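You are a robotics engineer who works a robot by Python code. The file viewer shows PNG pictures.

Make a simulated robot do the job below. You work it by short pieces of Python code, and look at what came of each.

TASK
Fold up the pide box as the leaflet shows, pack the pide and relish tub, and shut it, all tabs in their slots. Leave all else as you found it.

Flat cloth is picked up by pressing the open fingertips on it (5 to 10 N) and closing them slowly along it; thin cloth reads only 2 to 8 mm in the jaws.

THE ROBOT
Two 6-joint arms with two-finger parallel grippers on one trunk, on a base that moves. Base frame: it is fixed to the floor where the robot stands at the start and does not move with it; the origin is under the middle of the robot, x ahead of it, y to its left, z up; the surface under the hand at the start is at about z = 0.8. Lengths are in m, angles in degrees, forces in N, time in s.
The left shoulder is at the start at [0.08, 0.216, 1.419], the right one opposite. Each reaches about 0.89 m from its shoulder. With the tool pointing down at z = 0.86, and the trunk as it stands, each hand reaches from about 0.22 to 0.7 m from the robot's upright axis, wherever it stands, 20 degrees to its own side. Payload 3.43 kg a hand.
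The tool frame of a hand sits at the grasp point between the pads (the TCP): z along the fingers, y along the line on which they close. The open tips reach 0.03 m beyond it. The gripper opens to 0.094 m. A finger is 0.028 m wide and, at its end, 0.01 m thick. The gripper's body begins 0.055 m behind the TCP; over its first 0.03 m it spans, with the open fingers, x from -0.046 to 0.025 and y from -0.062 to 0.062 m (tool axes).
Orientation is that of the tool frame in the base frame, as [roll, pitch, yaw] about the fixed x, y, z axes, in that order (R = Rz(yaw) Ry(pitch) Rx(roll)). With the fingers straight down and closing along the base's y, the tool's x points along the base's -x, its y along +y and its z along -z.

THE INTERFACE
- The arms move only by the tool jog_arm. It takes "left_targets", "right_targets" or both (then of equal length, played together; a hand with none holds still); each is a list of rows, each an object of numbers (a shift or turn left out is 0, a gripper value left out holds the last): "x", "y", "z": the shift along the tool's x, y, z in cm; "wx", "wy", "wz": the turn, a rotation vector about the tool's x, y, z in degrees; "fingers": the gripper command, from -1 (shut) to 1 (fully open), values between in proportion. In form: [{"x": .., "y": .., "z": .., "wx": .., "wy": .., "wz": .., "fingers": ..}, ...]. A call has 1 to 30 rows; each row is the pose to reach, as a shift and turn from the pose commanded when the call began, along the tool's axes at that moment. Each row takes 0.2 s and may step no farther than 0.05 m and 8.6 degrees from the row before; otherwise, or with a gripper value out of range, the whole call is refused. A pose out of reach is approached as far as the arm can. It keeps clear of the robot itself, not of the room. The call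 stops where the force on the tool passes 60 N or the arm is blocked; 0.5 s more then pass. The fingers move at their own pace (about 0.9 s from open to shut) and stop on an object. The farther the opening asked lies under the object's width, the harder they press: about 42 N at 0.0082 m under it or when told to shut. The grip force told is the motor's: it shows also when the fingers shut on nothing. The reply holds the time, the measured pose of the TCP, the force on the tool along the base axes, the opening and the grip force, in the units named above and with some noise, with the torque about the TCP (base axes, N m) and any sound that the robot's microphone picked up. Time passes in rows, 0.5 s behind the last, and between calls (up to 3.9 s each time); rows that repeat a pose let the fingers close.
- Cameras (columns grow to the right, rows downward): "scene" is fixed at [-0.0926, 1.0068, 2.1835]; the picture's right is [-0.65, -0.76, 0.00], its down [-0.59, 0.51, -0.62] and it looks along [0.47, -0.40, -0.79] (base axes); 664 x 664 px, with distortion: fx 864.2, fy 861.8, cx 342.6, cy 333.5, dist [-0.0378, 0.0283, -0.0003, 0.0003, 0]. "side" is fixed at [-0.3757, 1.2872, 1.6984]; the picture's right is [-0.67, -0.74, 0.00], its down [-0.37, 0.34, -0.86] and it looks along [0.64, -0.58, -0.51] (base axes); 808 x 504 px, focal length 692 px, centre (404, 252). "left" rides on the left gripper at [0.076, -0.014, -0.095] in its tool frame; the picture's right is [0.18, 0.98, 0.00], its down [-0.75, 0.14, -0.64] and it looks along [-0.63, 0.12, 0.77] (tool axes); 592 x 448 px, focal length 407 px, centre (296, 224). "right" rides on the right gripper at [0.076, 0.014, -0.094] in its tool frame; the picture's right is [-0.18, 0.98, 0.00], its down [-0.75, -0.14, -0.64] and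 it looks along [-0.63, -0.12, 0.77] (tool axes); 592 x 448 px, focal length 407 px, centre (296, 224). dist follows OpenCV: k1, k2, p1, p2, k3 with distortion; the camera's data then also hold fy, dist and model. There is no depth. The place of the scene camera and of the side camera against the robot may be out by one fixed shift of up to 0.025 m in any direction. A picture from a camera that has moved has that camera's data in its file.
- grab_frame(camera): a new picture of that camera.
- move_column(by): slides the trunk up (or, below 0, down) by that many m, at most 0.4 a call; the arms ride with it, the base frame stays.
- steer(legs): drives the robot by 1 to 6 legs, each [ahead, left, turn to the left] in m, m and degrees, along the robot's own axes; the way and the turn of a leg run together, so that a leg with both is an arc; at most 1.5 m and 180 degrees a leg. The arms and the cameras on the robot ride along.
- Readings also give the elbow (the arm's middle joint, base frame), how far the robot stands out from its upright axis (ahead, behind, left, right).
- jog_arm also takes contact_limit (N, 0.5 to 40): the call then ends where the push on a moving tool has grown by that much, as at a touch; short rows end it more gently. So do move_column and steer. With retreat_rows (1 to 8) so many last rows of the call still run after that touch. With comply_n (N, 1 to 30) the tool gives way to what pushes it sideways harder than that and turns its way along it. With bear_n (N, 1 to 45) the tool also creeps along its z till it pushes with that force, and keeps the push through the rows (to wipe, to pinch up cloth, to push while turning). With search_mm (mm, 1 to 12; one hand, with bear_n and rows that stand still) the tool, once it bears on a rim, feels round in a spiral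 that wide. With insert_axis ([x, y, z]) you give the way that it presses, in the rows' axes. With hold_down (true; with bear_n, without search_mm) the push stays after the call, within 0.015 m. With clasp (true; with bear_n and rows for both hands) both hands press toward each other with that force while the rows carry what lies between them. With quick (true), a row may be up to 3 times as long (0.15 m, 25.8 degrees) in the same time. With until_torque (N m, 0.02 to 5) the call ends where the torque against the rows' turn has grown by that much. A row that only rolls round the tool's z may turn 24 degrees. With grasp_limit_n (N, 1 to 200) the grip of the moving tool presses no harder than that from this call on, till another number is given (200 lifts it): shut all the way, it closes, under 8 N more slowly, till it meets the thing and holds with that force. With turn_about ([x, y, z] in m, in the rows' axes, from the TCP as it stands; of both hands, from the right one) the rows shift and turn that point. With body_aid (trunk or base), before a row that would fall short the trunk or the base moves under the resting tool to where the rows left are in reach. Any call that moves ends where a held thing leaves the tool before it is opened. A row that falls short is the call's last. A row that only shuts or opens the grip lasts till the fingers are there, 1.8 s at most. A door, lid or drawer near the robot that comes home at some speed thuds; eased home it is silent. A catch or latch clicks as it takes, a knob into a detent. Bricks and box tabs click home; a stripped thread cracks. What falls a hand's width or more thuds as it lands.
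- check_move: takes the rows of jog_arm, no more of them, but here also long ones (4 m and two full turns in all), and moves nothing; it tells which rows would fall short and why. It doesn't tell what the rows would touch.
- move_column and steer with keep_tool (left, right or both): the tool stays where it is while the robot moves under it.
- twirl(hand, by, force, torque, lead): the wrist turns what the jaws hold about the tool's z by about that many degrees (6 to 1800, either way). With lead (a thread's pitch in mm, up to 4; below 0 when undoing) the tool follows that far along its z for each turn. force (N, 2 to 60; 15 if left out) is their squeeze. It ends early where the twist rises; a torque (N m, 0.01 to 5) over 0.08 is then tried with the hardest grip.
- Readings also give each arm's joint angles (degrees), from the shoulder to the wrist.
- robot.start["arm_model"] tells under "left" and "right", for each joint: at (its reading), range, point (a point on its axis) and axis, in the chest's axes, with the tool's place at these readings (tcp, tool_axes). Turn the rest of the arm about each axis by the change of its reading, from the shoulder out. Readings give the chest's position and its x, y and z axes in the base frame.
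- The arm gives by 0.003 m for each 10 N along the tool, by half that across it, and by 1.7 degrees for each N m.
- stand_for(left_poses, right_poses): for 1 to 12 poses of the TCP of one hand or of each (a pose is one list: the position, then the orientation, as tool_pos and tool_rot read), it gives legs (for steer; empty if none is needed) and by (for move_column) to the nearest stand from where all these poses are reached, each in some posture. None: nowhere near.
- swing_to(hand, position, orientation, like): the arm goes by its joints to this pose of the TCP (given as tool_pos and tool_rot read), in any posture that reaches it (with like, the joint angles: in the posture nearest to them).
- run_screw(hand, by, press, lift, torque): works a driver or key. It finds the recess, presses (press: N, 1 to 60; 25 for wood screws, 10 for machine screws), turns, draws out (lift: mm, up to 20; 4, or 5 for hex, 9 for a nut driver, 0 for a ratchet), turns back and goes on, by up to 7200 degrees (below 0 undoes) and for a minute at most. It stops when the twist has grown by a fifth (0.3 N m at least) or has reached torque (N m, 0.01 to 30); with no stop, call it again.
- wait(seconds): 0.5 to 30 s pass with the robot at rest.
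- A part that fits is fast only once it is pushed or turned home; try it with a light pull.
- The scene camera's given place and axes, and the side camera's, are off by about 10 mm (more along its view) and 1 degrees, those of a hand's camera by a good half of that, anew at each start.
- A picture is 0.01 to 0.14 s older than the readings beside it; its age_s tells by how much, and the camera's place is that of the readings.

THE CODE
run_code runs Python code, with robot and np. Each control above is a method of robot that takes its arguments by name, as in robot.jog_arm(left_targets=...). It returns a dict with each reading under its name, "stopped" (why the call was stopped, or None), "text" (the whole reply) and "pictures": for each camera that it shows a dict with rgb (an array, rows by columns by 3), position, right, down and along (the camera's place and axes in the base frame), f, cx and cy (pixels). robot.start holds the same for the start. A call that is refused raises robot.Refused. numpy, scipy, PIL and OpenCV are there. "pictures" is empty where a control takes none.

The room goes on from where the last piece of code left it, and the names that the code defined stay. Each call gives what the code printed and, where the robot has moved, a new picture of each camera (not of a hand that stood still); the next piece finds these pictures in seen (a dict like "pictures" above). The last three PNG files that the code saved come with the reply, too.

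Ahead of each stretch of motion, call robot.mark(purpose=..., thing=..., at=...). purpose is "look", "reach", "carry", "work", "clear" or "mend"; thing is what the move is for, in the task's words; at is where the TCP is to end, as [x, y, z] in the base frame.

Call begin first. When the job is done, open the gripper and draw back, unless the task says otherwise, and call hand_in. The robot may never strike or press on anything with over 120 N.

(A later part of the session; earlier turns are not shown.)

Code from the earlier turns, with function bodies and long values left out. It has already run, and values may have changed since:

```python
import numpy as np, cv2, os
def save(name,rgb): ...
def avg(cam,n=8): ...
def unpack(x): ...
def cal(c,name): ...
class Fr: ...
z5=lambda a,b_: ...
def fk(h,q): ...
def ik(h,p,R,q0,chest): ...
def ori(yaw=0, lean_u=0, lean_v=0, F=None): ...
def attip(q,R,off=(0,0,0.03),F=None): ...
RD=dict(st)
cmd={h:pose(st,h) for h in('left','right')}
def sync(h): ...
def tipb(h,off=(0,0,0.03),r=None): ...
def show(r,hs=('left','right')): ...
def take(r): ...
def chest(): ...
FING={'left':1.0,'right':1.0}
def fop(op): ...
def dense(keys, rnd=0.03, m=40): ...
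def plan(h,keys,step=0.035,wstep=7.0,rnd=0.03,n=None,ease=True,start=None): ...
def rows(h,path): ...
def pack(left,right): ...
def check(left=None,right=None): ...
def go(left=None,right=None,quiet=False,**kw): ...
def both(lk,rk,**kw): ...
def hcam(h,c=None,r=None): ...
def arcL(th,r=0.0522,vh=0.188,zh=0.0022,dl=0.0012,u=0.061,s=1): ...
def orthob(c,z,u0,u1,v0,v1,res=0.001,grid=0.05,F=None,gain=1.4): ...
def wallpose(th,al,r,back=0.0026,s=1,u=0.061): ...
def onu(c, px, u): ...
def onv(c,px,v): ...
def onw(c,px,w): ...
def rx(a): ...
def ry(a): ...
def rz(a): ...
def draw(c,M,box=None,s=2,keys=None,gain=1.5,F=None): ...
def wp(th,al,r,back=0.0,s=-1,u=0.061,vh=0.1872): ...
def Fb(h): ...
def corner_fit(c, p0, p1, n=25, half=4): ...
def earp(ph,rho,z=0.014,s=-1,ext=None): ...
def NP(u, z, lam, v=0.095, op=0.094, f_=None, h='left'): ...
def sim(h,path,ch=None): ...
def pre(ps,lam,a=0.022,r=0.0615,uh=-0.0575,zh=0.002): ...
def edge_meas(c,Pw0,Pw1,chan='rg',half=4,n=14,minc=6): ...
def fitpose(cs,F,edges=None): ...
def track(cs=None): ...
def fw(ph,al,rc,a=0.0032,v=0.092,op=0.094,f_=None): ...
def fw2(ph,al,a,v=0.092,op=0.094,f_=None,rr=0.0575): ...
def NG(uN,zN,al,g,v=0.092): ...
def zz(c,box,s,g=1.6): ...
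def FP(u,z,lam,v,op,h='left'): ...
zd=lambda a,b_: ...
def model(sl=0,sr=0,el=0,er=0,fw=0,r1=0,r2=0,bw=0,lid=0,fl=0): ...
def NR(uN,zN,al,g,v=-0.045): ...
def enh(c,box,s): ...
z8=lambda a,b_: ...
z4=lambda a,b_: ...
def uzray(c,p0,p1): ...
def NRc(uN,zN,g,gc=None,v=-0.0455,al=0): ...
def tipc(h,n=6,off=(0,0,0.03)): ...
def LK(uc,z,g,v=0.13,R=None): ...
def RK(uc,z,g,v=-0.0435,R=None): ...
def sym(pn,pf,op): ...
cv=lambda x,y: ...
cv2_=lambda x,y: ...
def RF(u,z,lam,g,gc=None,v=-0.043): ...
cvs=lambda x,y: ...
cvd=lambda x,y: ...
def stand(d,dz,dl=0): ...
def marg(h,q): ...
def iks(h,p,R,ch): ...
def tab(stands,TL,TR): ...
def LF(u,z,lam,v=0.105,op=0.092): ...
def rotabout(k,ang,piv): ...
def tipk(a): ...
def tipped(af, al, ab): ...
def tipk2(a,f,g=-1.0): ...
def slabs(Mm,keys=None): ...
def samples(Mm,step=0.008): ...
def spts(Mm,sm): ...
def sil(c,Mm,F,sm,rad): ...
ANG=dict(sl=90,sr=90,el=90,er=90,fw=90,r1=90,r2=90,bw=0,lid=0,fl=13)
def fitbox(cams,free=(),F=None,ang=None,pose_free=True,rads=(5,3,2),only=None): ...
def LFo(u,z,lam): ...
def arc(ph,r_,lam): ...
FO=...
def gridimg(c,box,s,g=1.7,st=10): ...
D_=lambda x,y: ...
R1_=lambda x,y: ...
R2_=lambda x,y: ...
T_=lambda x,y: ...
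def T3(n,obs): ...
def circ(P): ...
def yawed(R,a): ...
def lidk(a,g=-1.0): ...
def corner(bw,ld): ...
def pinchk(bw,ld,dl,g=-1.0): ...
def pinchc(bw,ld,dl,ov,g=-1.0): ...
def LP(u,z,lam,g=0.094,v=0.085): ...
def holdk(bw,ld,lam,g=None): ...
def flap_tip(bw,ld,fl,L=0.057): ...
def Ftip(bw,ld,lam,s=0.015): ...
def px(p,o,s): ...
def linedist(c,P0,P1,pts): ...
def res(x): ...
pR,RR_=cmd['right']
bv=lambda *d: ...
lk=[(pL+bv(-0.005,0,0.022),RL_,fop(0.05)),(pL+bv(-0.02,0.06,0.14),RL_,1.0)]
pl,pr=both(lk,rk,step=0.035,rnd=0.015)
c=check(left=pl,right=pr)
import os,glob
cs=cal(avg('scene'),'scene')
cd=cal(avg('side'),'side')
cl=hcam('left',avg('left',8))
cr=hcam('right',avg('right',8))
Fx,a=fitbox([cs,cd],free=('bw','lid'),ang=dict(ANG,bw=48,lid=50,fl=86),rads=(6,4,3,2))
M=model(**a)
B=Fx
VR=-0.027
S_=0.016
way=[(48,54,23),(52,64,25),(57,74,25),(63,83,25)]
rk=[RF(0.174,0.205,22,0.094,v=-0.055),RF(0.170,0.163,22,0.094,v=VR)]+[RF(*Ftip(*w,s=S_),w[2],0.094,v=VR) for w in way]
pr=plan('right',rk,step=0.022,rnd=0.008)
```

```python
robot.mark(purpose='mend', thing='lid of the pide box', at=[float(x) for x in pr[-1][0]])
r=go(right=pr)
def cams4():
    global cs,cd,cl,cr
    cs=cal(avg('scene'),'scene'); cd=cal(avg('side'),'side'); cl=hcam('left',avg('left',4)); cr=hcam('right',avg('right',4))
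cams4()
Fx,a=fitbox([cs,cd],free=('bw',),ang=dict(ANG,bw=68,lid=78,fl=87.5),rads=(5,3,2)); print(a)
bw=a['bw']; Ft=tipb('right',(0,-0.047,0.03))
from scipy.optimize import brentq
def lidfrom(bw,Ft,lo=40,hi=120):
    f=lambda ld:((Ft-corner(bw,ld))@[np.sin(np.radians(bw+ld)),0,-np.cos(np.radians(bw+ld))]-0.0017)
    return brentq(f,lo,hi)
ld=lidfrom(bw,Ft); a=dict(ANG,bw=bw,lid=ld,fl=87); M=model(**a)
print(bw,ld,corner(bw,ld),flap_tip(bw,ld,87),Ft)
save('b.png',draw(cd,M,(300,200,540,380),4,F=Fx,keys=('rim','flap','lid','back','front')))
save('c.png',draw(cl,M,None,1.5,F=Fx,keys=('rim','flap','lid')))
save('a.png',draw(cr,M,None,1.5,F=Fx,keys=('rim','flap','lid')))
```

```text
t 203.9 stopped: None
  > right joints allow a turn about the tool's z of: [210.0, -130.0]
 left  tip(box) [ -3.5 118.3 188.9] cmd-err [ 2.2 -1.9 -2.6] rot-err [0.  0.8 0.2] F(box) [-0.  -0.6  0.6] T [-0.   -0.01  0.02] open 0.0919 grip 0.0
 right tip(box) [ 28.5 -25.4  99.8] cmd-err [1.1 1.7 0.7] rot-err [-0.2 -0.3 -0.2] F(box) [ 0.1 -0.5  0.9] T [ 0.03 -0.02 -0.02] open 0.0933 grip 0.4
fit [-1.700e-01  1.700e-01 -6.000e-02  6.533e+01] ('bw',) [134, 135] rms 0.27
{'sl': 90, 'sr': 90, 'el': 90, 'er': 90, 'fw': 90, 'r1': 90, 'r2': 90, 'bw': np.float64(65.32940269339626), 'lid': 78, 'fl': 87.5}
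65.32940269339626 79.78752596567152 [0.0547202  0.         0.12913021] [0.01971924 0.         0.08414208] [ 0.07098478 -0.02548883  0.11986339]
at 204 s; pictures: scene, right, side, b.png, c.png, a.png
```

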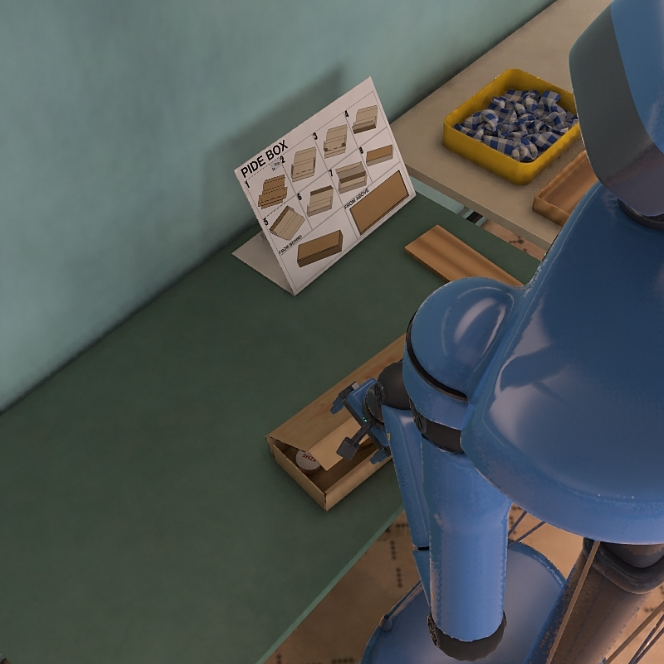

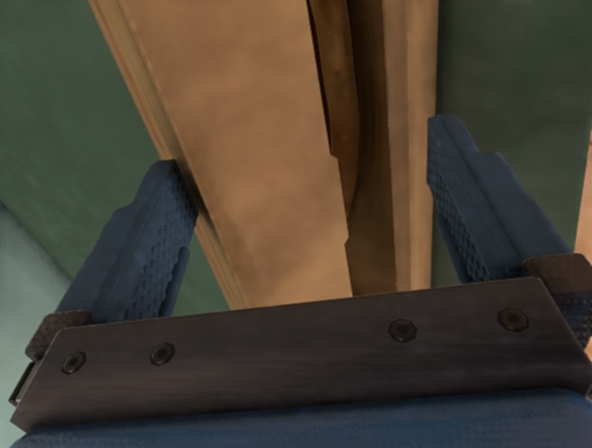

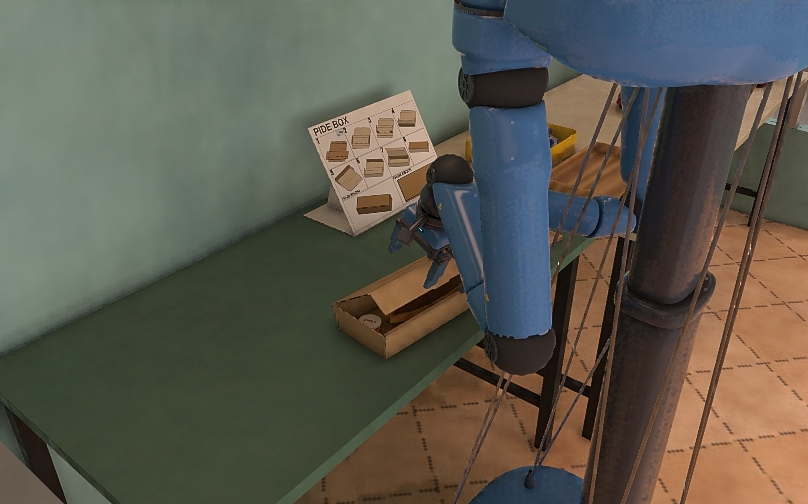

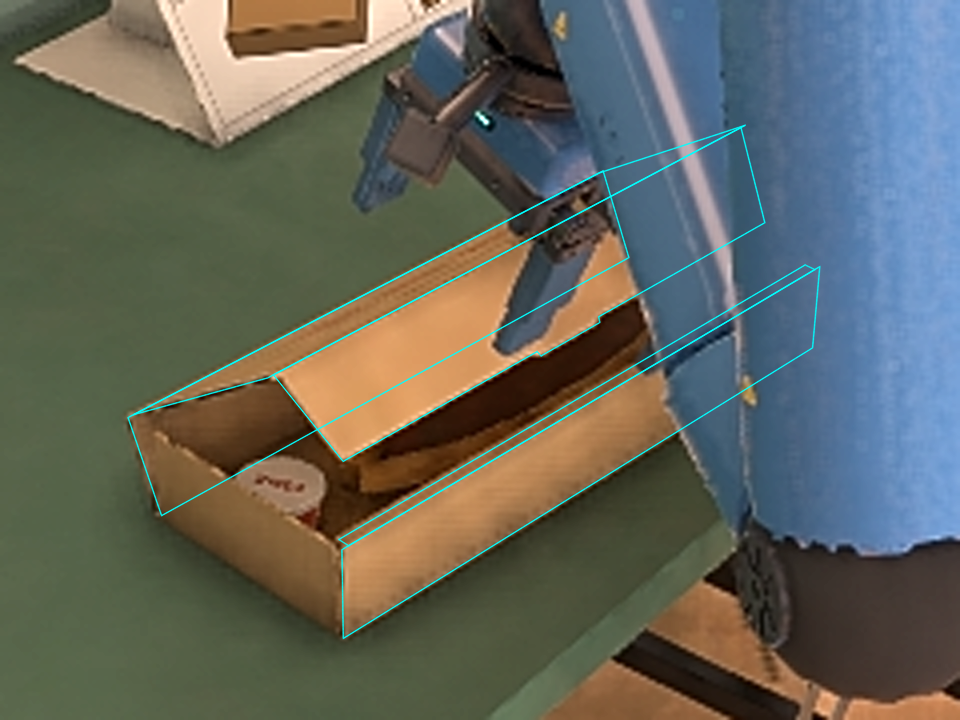

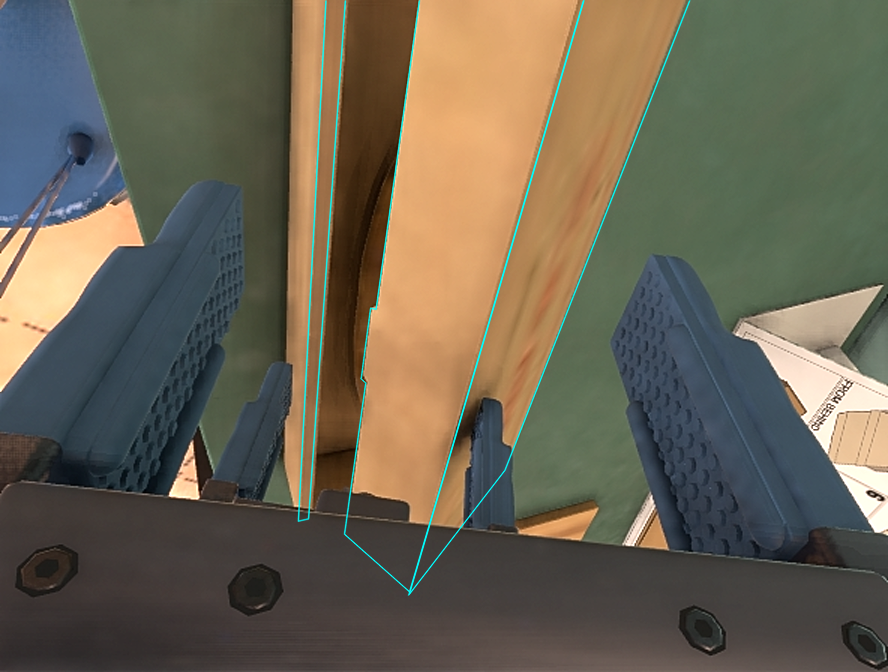

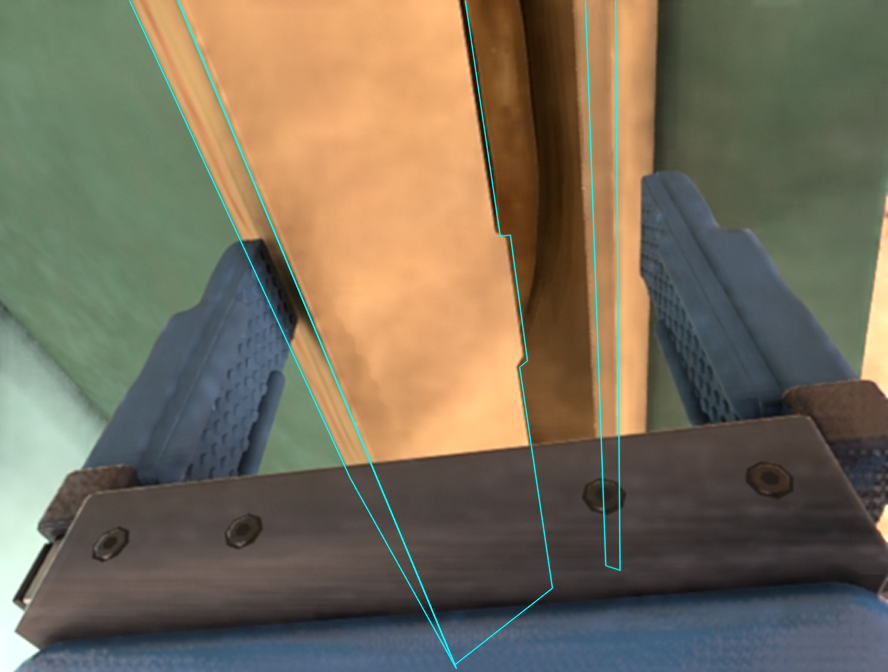

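```python
S_=0.0187; OFF=np.array([-0.0011,-0.0007])
way=[(69,86,25,0.086),(74,88,24,0.068),(81,89.5,23,0.053),(87.5,89.8,22,0.041)]
rk=[RF(*(Ftip(w[0],w[1],w[2],s=S_)+OFF),w[2],w[3],v=VR) for w in way]
pr=plan('right',rk,step=0.009,rnd=0.003)
fg=[q[2] for q in pr]
for q_ in pr: 
    h_=(q_[2]+1)*0.0235
    print(np.round(B.b(q_[0]+q_[1]@np.array([0,-h_,0.03])),4),np.round(B.b(q_[0]+q_[1]@np.array([0,h_,0.03])),4))
pr=[(q[0],q[1],fg[min(i+1,len(fg)-1)]) for i,q in enumerate(pr)]
c=check(right=pr)
robot.mark(purpose='mend', thing='lid flap into the pide box', at=[float(x) for x in pr[-1][0]])
r=go(right=pr)
cams4()
Fx,a=fitbox([cs,cd],free=('bw',),ang=dict(ANG,bw=85,lid=92,fl=87.5),rads=(5,3,2)); print(a)
bw=a['bw']; op=RD['right_opening']; Ft=tipb('right',(0,-op/2,0.03))
ld=lidfrom(bw,Ft); a=dict(ANG,bw=bw,lid=ld,fl=87); M=model(**a)
print(bw,ld,corner(bw,ld),flap_tip(bw,ld,87),Ft)
save('b.png',draw(cd,M,(300,220,540,380),4,F=Fx,keys=('rim','lid','back','front')))
save('c.png',draw(cl,M,None,1.5,F=Fx,keys=('rim','lid')))
save('a.png',draw(cr,M,None,1.5,F=Fx,keys=('rim','lid')))
```

```text
[ 0.0668 -0.027   0.1154] [-0.0167 -0.027   0.0764]
[ 0.0606 -0.027   0.1083] [-0.0196 -0.027   0.0709]
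[ 0.0525 -0.027   0.0991] [-0.019  -0.027   0.0664]
[ 0.0432 -0.027   0.0879] [-0.0148 -0.027   0.0624]
[ 0.036  -0.027   0.0781] [-0.0132 -0.027   0.0572]
[ 0.0297 -0.027   0.0684] [-0.0112 -0.027   0.0516]
[ 0.0276 -0.027   0.065 ] [-0.0104 -0.027   0.0496]
every row is in reach
t 205.6 stopped: None
  > right joints allow a turn about the tool's z of: [200.0, -130.0]
 left  tip(box) [ -3.7 118.3 189. ] cmd-err [ 2.  -1.9 -2.5] rot-err [0.  0.7 0.1] F(box) [ 0.3 -0.2 -0.3] T [-0.01  0.02  0.  ] open 0.0919 grip 0.1
 right tip(box) [  7.5 -26.4  58.8] cmd-err [-1.1  0.7  1.5] rot-err [-0.1 -0.1 -0.1] F(box) [0.2 1.4 1.7] T [ 0.06 -0.    0.  ] open 0.0414 grip 0.3
fit [-0.33  0.11 -0.1  82.26] ('bw',) [129, 149] rms 0.27
{'sl': 90, 'sr': 90, 'el': 90, 'er': 90, 'fw': 90, 'r1': 90, 'r2': 90, 'bw': np.float64(82.26047610234389), 'lid': 92, 'fl': 87.5}
82.26047610234389 94.5533006540931 [0.01514014 0.         0.06553136] [0.0089978  0.         0.00886327] [ 0.02667248 -0.02639426  0.06659201]
at 206 s; pictures: scene, right, side, b.png, c.png, a.png
```

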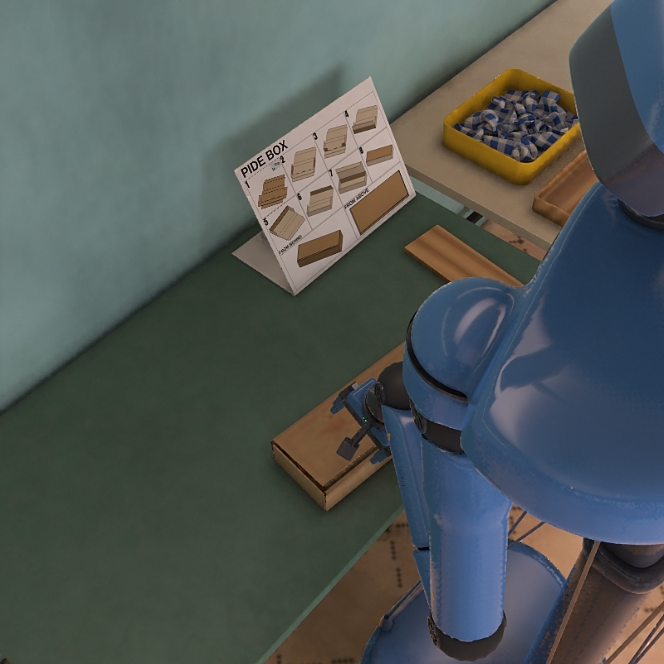

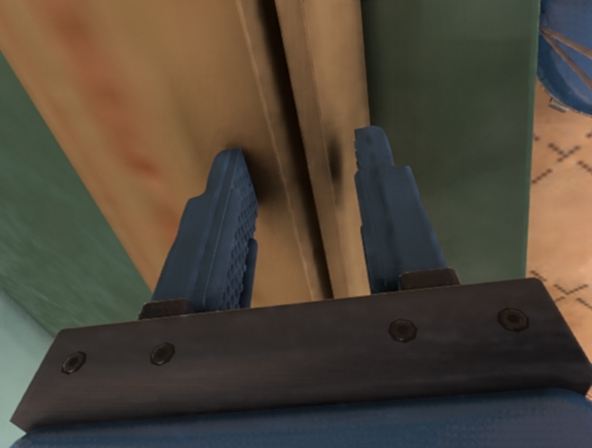

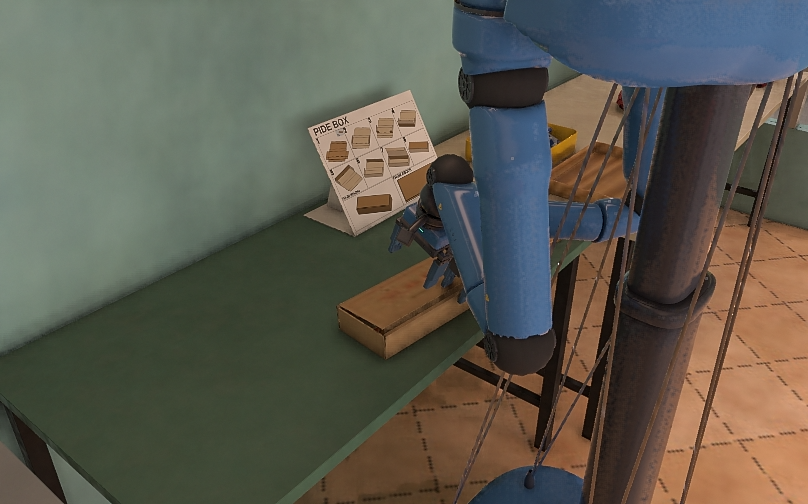

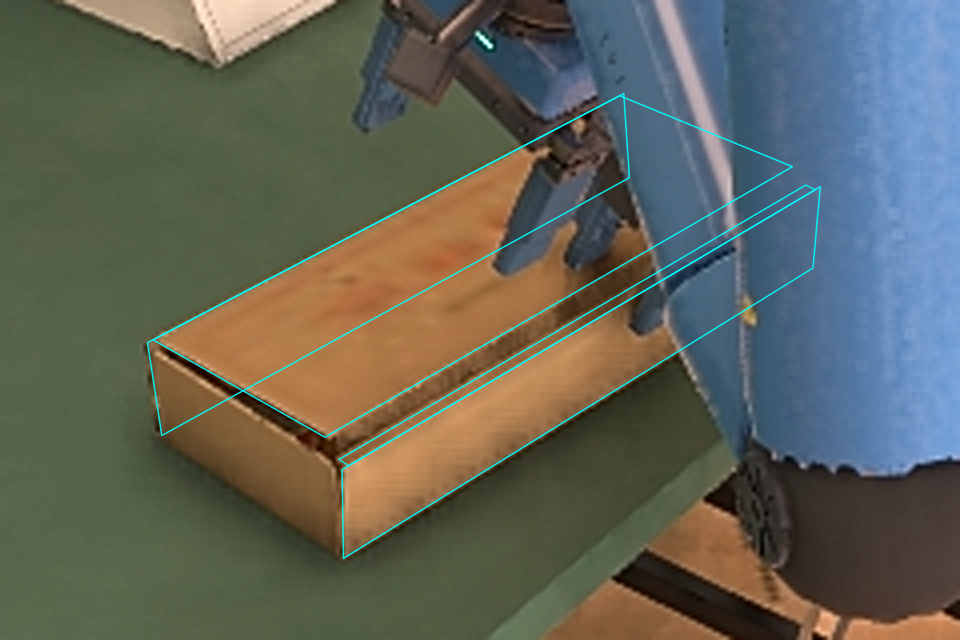

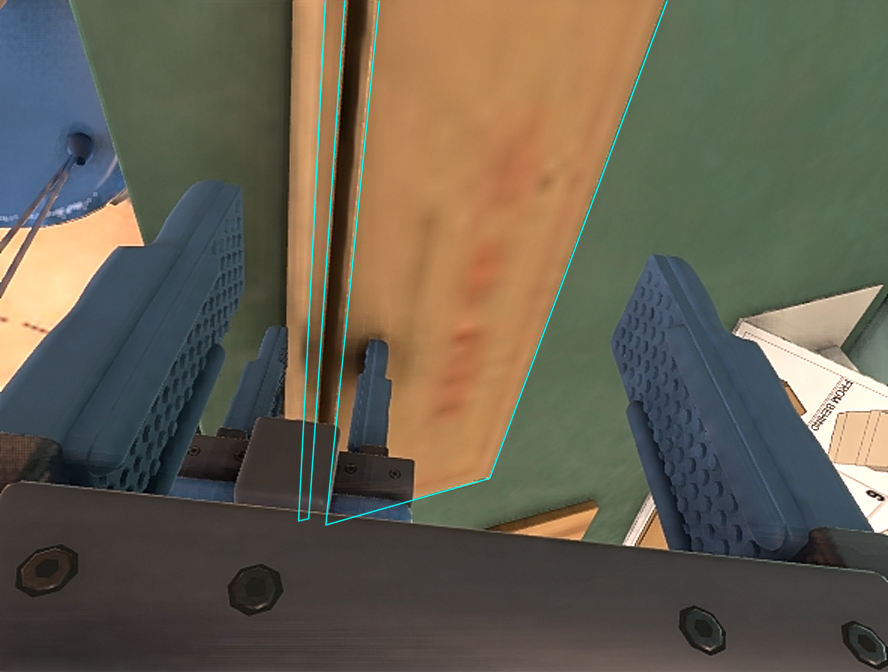

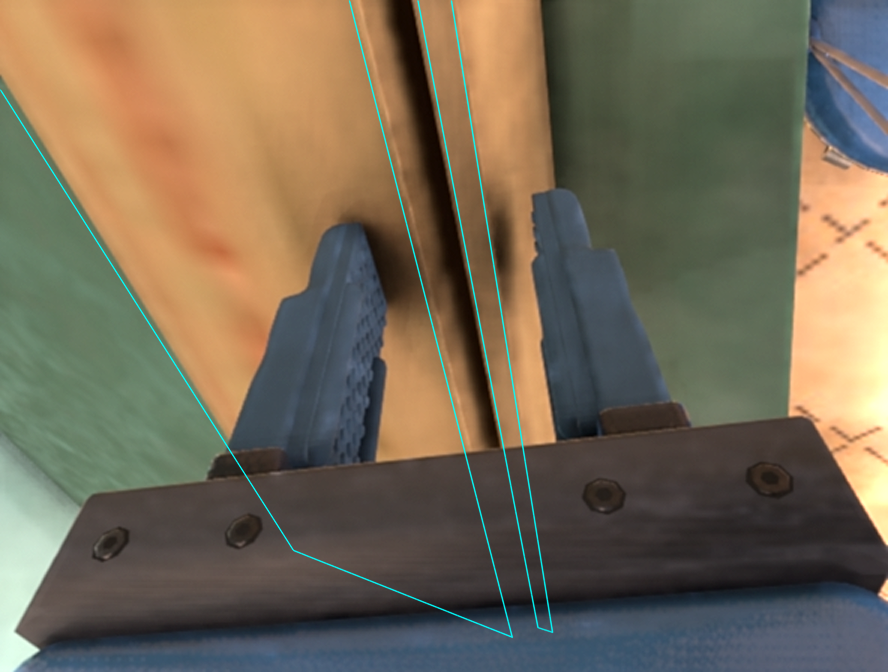

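```python
p0,Rr=cmd['right']
ds=[(0.001,0.002),(0.002,0.004),(0.003,0.0055),(0.0035,0.0067),(0.0035,0.0079),(0.0035,0.009),(0.0035,0.010),(0.0035,0.011),(0.0035,0.012)]
pr=[(p0+bv(-du,0,-dz),Rr,FING['right']) for du,dz in ds]
robot.mark(purpose='work', thing='lid tab into its slot', at=[float(x) for x in p0+bv(-0.0035,0,-0.008)])
r=go(right=pr,contact_limit=4)
cams4()
Fx,a=fitbox([cs,cd],free=('bw',),ang=dict(ANG,bw=85,lid=94,fl=87.5),rads=(5,3,2)); print(a)
bw=a['bw']; op=RD['right_opening']; Ft=tipb('right',(0,-op/2,0.03))
ld=lidfrom(bw,Ft); a=dict(ANG,bw=bw,lid=ld,fl=87); M=model(**a)
print(bw,ld,corner(bw,ld),flap_tip(bw,ld,87),Ft)
save('b.png',zz(cd,(325,270,460,370),7,1.6))
save('c.png',draw(cl,M,None,1.5,F=Fx,keys=('rim','lid')))
save('a.png',draw(cr,M,None,1.5,F=Fx,keys=('rim','lid')))
```

```text
t 207.0 stopped: stopped in row 4 (right hand): the force on the tool changed by as much as was asked; the commanded pose now lies on the row's line, as far along as the tool got
  > right joints allow a turn about the tool's z of: [200.0, -130.0]
  > stopped in row 4 (right hand): the force on the tool changed by as much as was asked; the commanded pose now lies on the row's line, as far along as the tool got
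 left  tip(box) [ -3.6 118.2 189. ] cmd-err [ 2.1 -2.  -2.5] rot-err [0.  0.7 0.1] F(box) [-0.4  0.3  0.2] T [-0.01  0.03  0.01] open 0.0919 grip 0.1
 right tip(box) [  6.6 -26.5  52.4] cmd-err [1.5 0.6 7.1] rot-err [-0.1 -0.1 -0.2] F(box) [-0.6 -0.1  1.3] T [ 0.03 -0.06  0.01] open 0.0414 grip 0.6
fit [-3.300e-01  7.000e-02 -1.200e-01  8.375e+01] ('bw',) [120, 155] rms 0.28
{'sl': 90, 'sr': 90, 'el': 90, 'er': 90, 'fw': 90, 'r1': 90, 'r2': 90, 'bw': np.float64(83.74637336774953), 'lid': 94, 'fl': 87.5}
83.74637336774953 96.19179067838155 [0.0134764  0.         0.05850528] [0.01043182 0.         0.00158665] [ 0.02576871 -0.02650685  0.06019201]
at 207 s; pictures: scene, right, side, b.png, c.png, a.png
```

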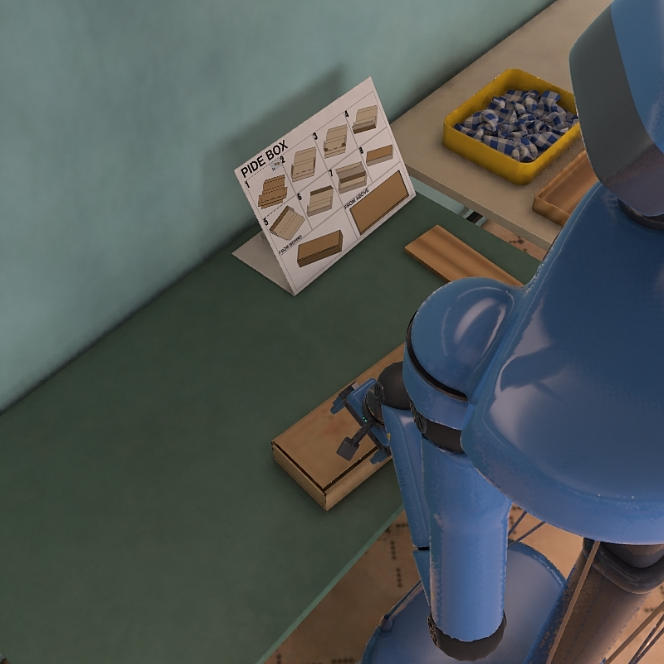

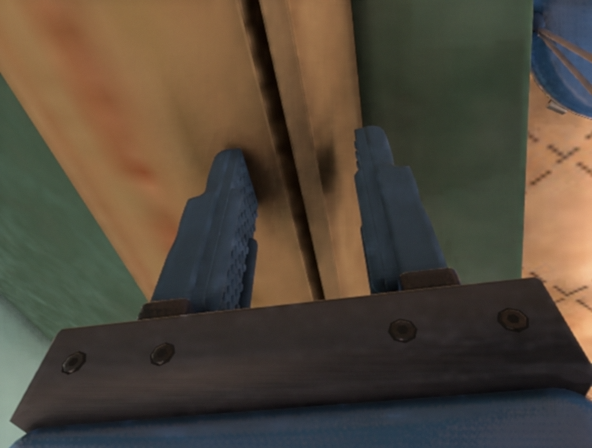

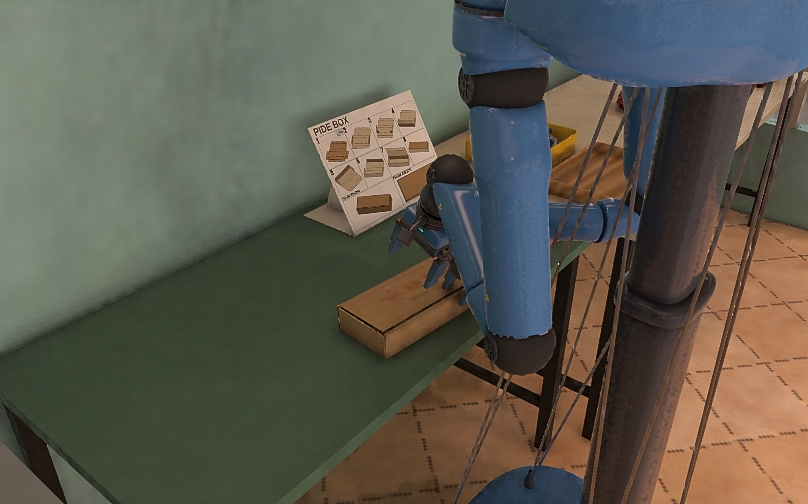

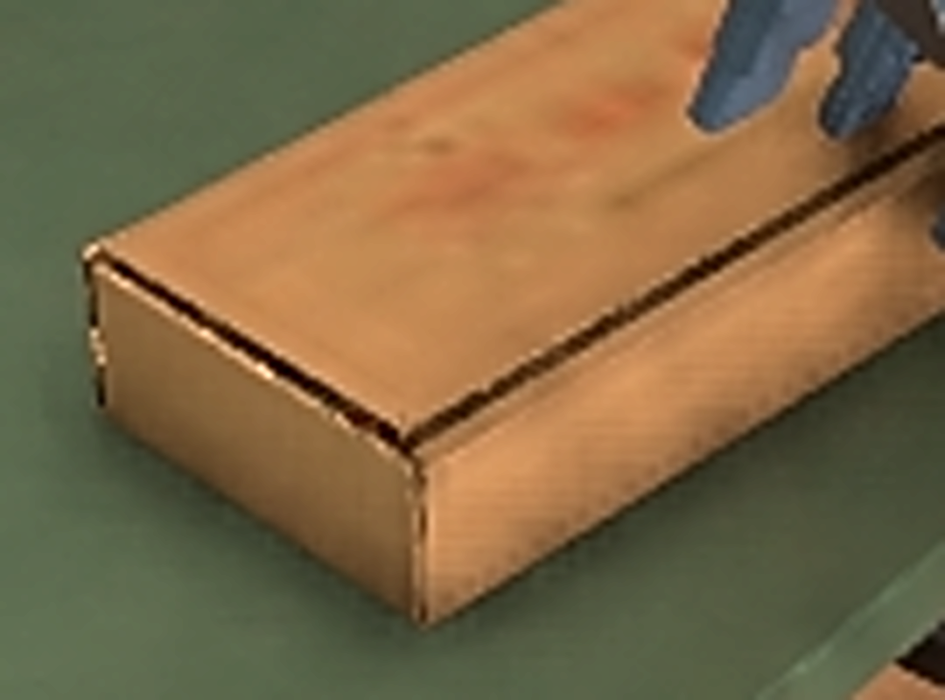

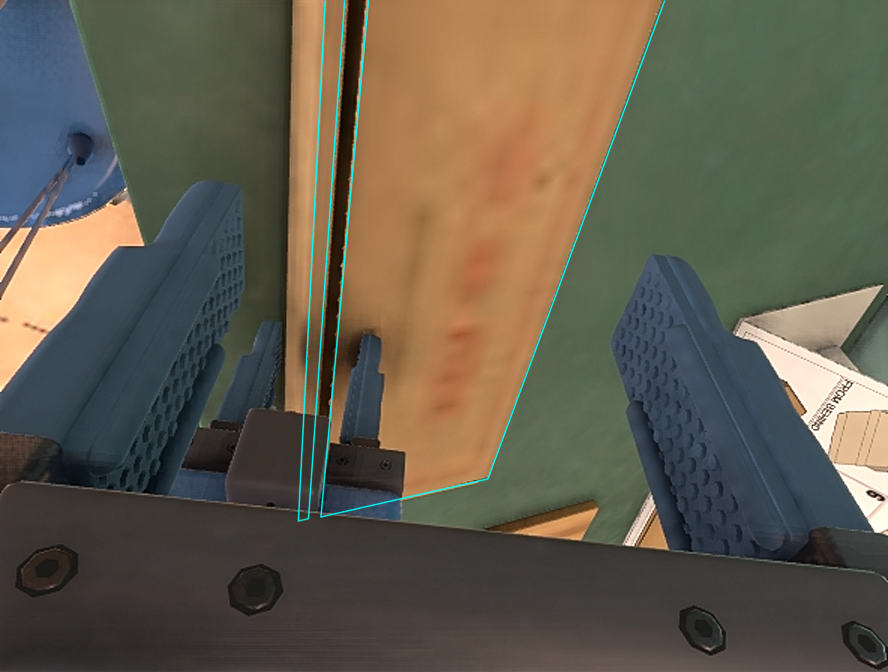

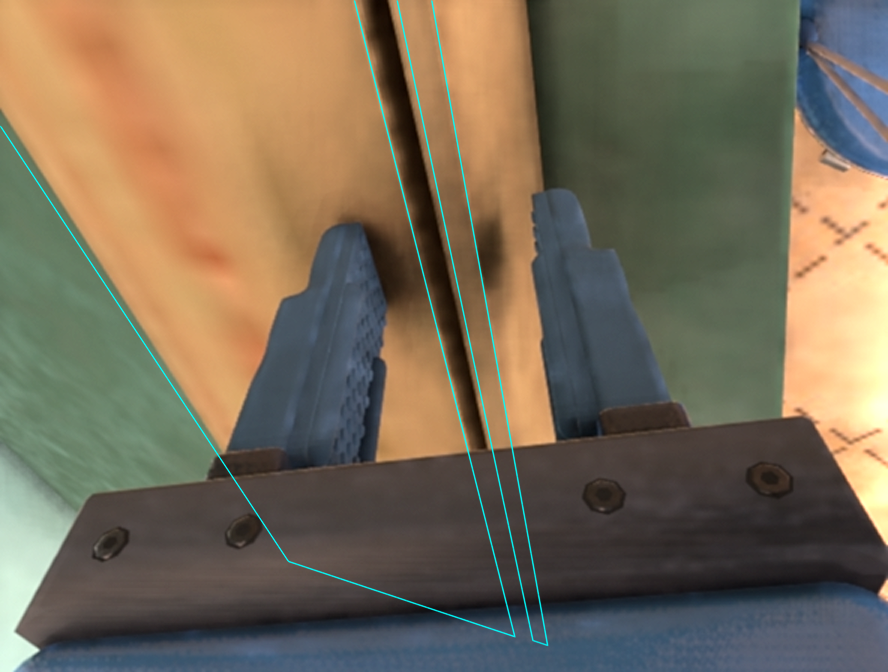

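```python
B=Fx; sync('left')
L0_=ori(-90,0); L10=ori(-90,12); gl=0.092; fl_=FING['left']
NO=gl/2+0.011
lk=[(attip((0.15,0.085,0.125),L10),L10,fl_),(attip((0.160+NO,VR+0.01,0.088),L0_),L0_,fl_),(attip((0.154+NO,VR,0.050),L0_),L0_,fl_)]
p1=plan('left',lk,step=0.038,rnd=0.025)
p2=plan('left',[(attip((0.1415+NO,VR,0.048),L0_),L0_,fl_)],step=0.005,start=p1[-1])
pl=p1+p2
hold=(cmd['right'][0],cmd['right'][1],FING['right'])
p3=plan('right',[RF(0.0240,0.0635,22,0.0297,v=VR)],n=3)
k0=len(p1)-4
pr=[hold]*k0+p3; pr=pr+[pr[-1]]*(len(pl)-len(pr))
for p_,q_ in zip(pl,pr): print(np.round(B.b(p_[0]+p_[1]@np.array([0,-NO,0.03])),4),np.round(B.b(q_[0]+q_[1]@np.array([0,(q_[2]+1)*0.0235,0.03])),4))
c=check(left=pl,right=pr)
```

```text
[-0.0415  0.115   0.1622] [-0.012  -0.0265  0.0447]
[-0.0119  0.1084  0.1514] [-0.012  -0.0265  0.0447]
[0.0177 0.1019 0.1406] [-0.012  -0.0265  0.0447]
[0.0474 0.0953 0.1299] [-0.012  -0.0265  0.0447]
[0.0771 0.0886 0.1192] [-0.012  -0.0265  0.0447]
[0.1022 0.0717 0.11  ] [-0.012  -0.0265  0.0447]
[0.1196 0.0453 0.1032] [-0.012  -0.0265  0.0447]
[0.1368 0.0186 0.0966] [-0.0097 -0.0266  0.0468]
[ 0.1535 -0.0079  0.0886] [-0.0051 -0.0269  0.0509]
[ 0.1558 -0.024   0.0614] [-0.0035 -0.027   0.0524]
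[ 0.154 -0.027  0.05 ] [-0.0035 -0.027   0.0524]
[ 0.1518 -0.027   0.0496] [-0.0035 -0.027   0.0524]
[ 0.1474 -0.027   0.0489] [-0.0035 -0.027   0.0524]
[ 0.143  -0.027   0.0482] [-0.0035 -0.027   0.0524]
[ 0.1415 -0.027   0.048 ] [-0.0035 -0.027   0.0524]
every row is in reach
at 207 s; pictures: scene, side
```

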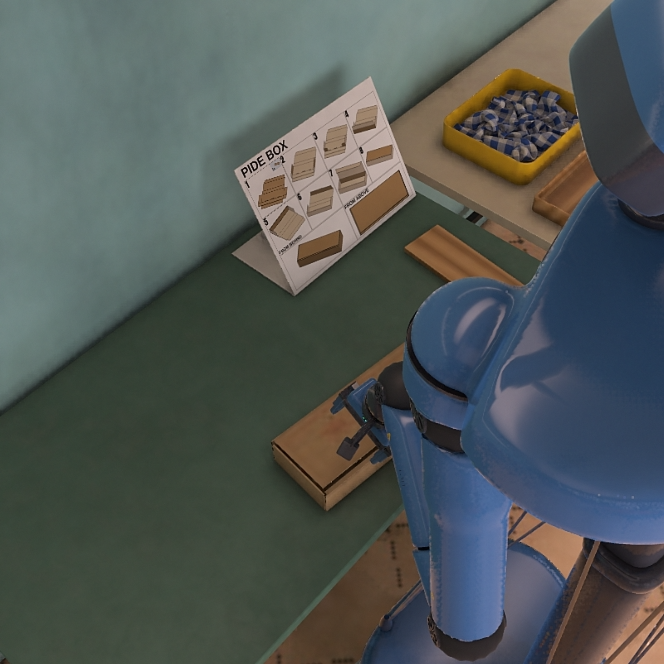

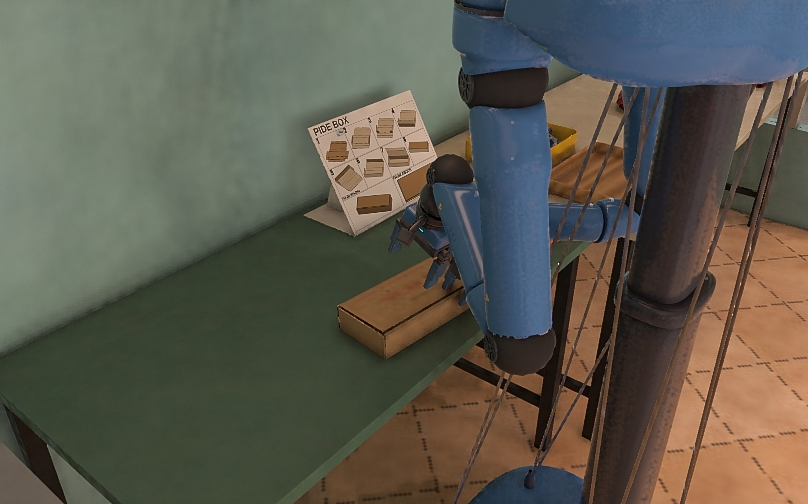

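```python
lk=[(attip((0.15,0.105,0.125),L10),L10,fl_),(attip((0.160+NO,VR+0.01,0.088),L0_),L0_,fl_),(attip((0.154+NO,VR,0.050),L0_),L0_,fl_)]
p1=plan('left',lk,step=0.038,rnd=0.025)
p2=plan('left',[(attip((0.1415+NO,VR,0.048),L0_),L0_,fl_)],step=0.005,start=p1[-1])
pl=p1+p2; k0=len(p1)-4
pr=[hold]*k0+p3; pr=pr+[pr[-1]]*(len(pl)-len(pr))
robot.mark(purpose='work', thing='back wall of the pide box', at=[float(x) for x in pl[-1][0]])
r=go(left=pl,right=pr)
def state(bw0=87,names=('b.png','c.png','a.png')):
    global Fx,a,M,Ft
    cams4()
    Fx,a=fitbox([cs,cd],free=('bw',),ang=dict(ANG,bw=bw0,lid=179-bw0,fl=87.5),rads=(5,3,2))
    bw=a['bw']; op=RD['right_opening']; Ft=tipb('right',(0,-op/2,0.03))
    ld=lidfrom(bw,Ft); a=dict(ANG,bw=bw,lid=ld,fl=87); M=model(**a)
    print('bw,lid',round(bw,1),round(ld,1),'corner',np.round(corner(bw,ld),4),'tip',np.round(flap_tip(bw,ld,87),4),'F',np.round(Ft,4))
    save('b.png',zz(cd,(325,270,460,370),7,1.6))
    save('c.png',draw(cl,M,None,1.5,F=Fx,keys=('rim','lid')))
    save('a.png',draw(cr,M,None,1.5,F=Fx,keys=('rim','lid')))
state()
```

```text
t 210.4 stopped: None
  > left joints allow a turn about the tool's z of: [100.0, -230.0]
  > right joints allow a turn about the tool's z of: [200.0, -130.0]
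 left  tip(box) [199.4 -27.1  49.3] cmd-err [1.  0.  1.3] rot-err [-0.2  0.1 -0.1] F(box) [ 3.4 -0.8  2.5] T [0.01 0.01 0.04] open 0.0913 grip 0.0
 right tip(box) [ 11.4 -30.2  58.7] cmd-err [ 1.1 -3.1  0.7] rot-err [-0.1 -0.1  0. ] F(box) [-1.2  0.5  0.1] T [-0.01  0.05 -0.01] open 0.0293 grip 0.2
fit [-0.82  0.45 -0.27 86.91] ('bw',) [104, 171] rms 0.3
bw,lid 86.9 91.2 corner [0.0104 0.     0.063 ] tip [0.0056 0.     0.0062] F [ 0.025  -0.0302  0.0642]
at 210 s; pictures: scene, right, left, side, b.png, c.png, a.png
```

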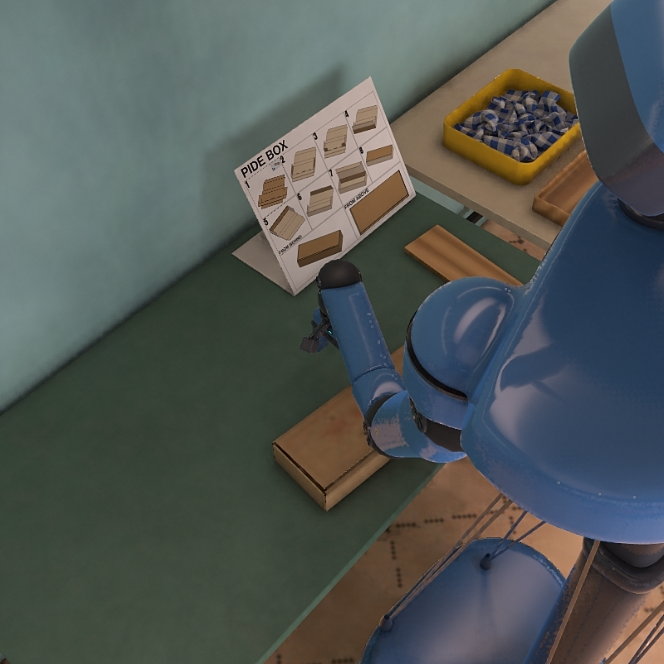

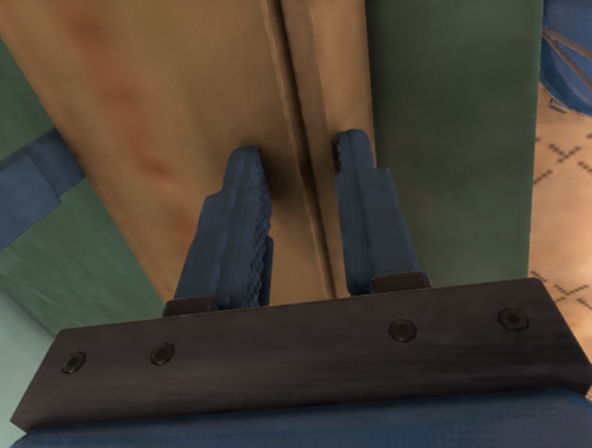

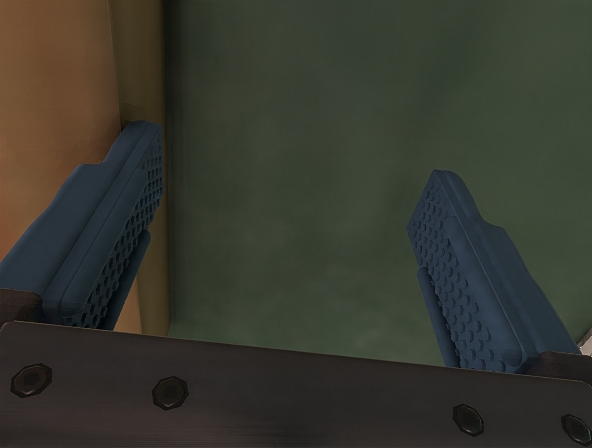

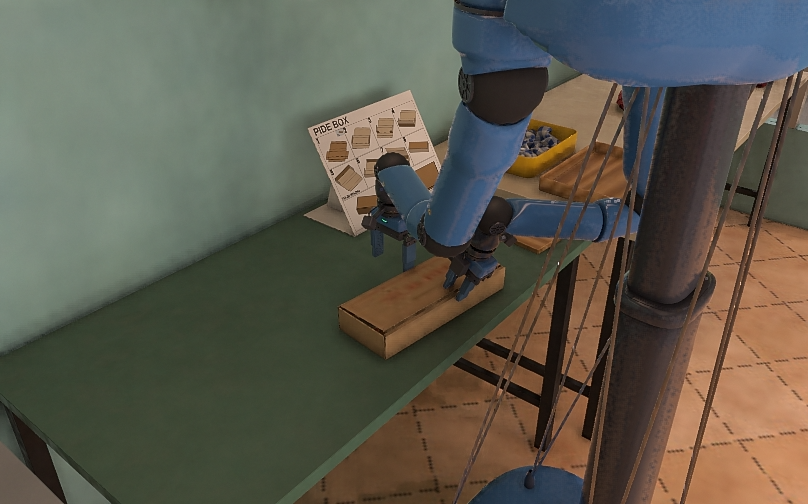

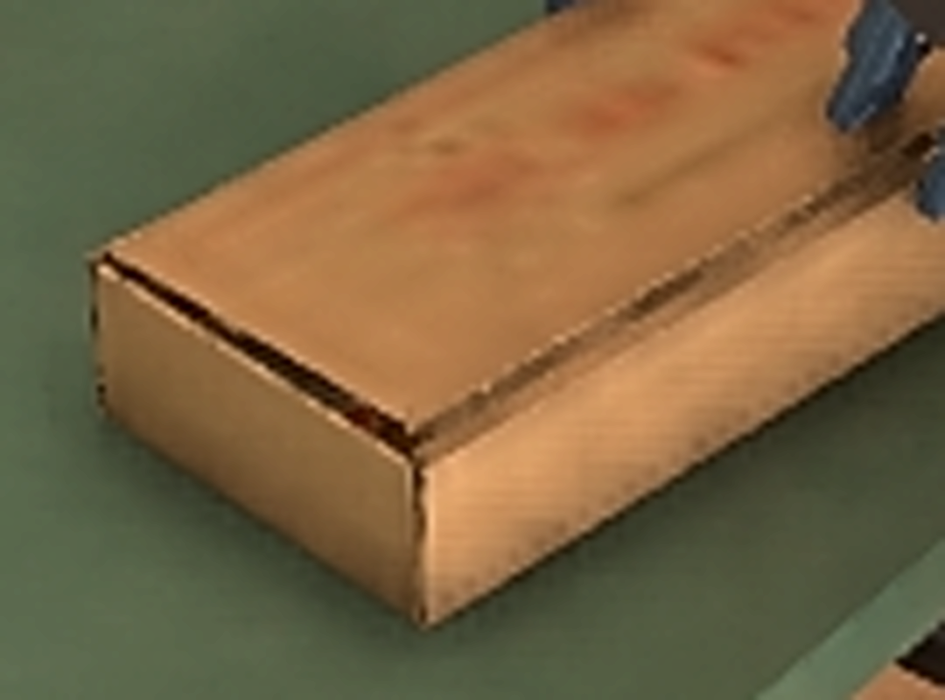

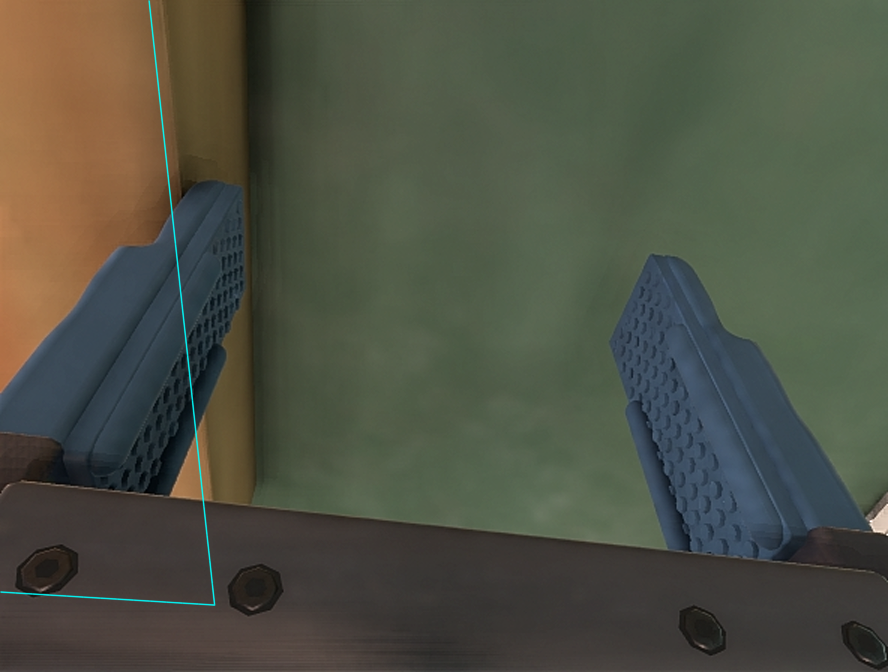

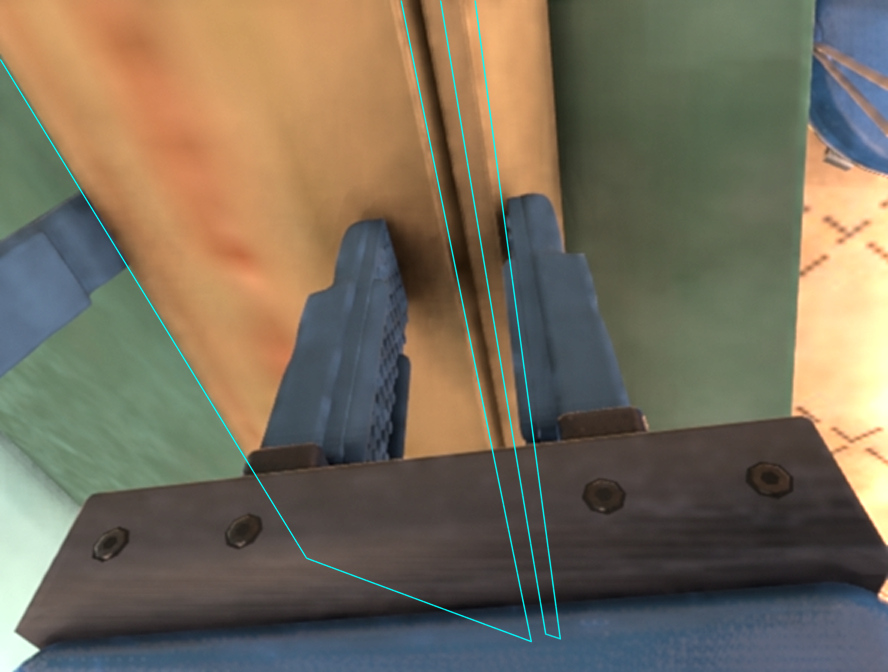

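```python
p0,Rr=cmd['right']
pr=[(p0+bv(0,0,-dz),Rr,FING['right']) for dz in (0.002,0.0038,0.005,0.006,0.007,0.008,0.009,0.010,0.011)]
robot.mark(purpose='work', thing='lid tab into its slot', at=[float(x) for x in p0+bv(0,0,-0.0062)])
r=go(right=pr,contact_limit=6)
state()
```

```text
t 212.6 stopped: stopped in row 8 (right hand): the force on the tool changed by as much as was asked; the commanded pose now lies on the row's line, as far along as the tool got
  > right joints allow a turn about the tool's z of: [200.0, -130.0]
  > heard: click
  > stopped in row 8 (right hand): the force on the tool changed by as much as was asked; the commanded pose now lies on the row's line, as far along as the tool got
 left  tip(box) [197.9 -26.8  49.2] cmd-err [-0.5  0.2  1.2] rot-err [ 0.   0.1 -0.2] F(box) [ 0.7  0.9 -0.1] T [-0.04  0.    0.04] open 0.0918 grip 0.0
 right tip(box) [  9.3 -27.7  53.3] cmd-err [-0.9 -0.6  6.3] rot-err [-0.2 -0.1 -0.1] F(box) [-0.2  0.1 -0.1] T [-0.01 -0.06  0.02] open 0.0293 grip 0.0
fit [-0.78  0.53 -0.31 88.82] ('bw',) [99, 179] rms 0.32
bw,lid 88.8 91.9 corner [0.0085 0.     0.0569] tip [ 0.0063  0.     -0.    ] F [ 0.0229 -0.0277  0.0588]
at 213 s; pictures: scene, right, side, b.png, c.png, a.png
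```

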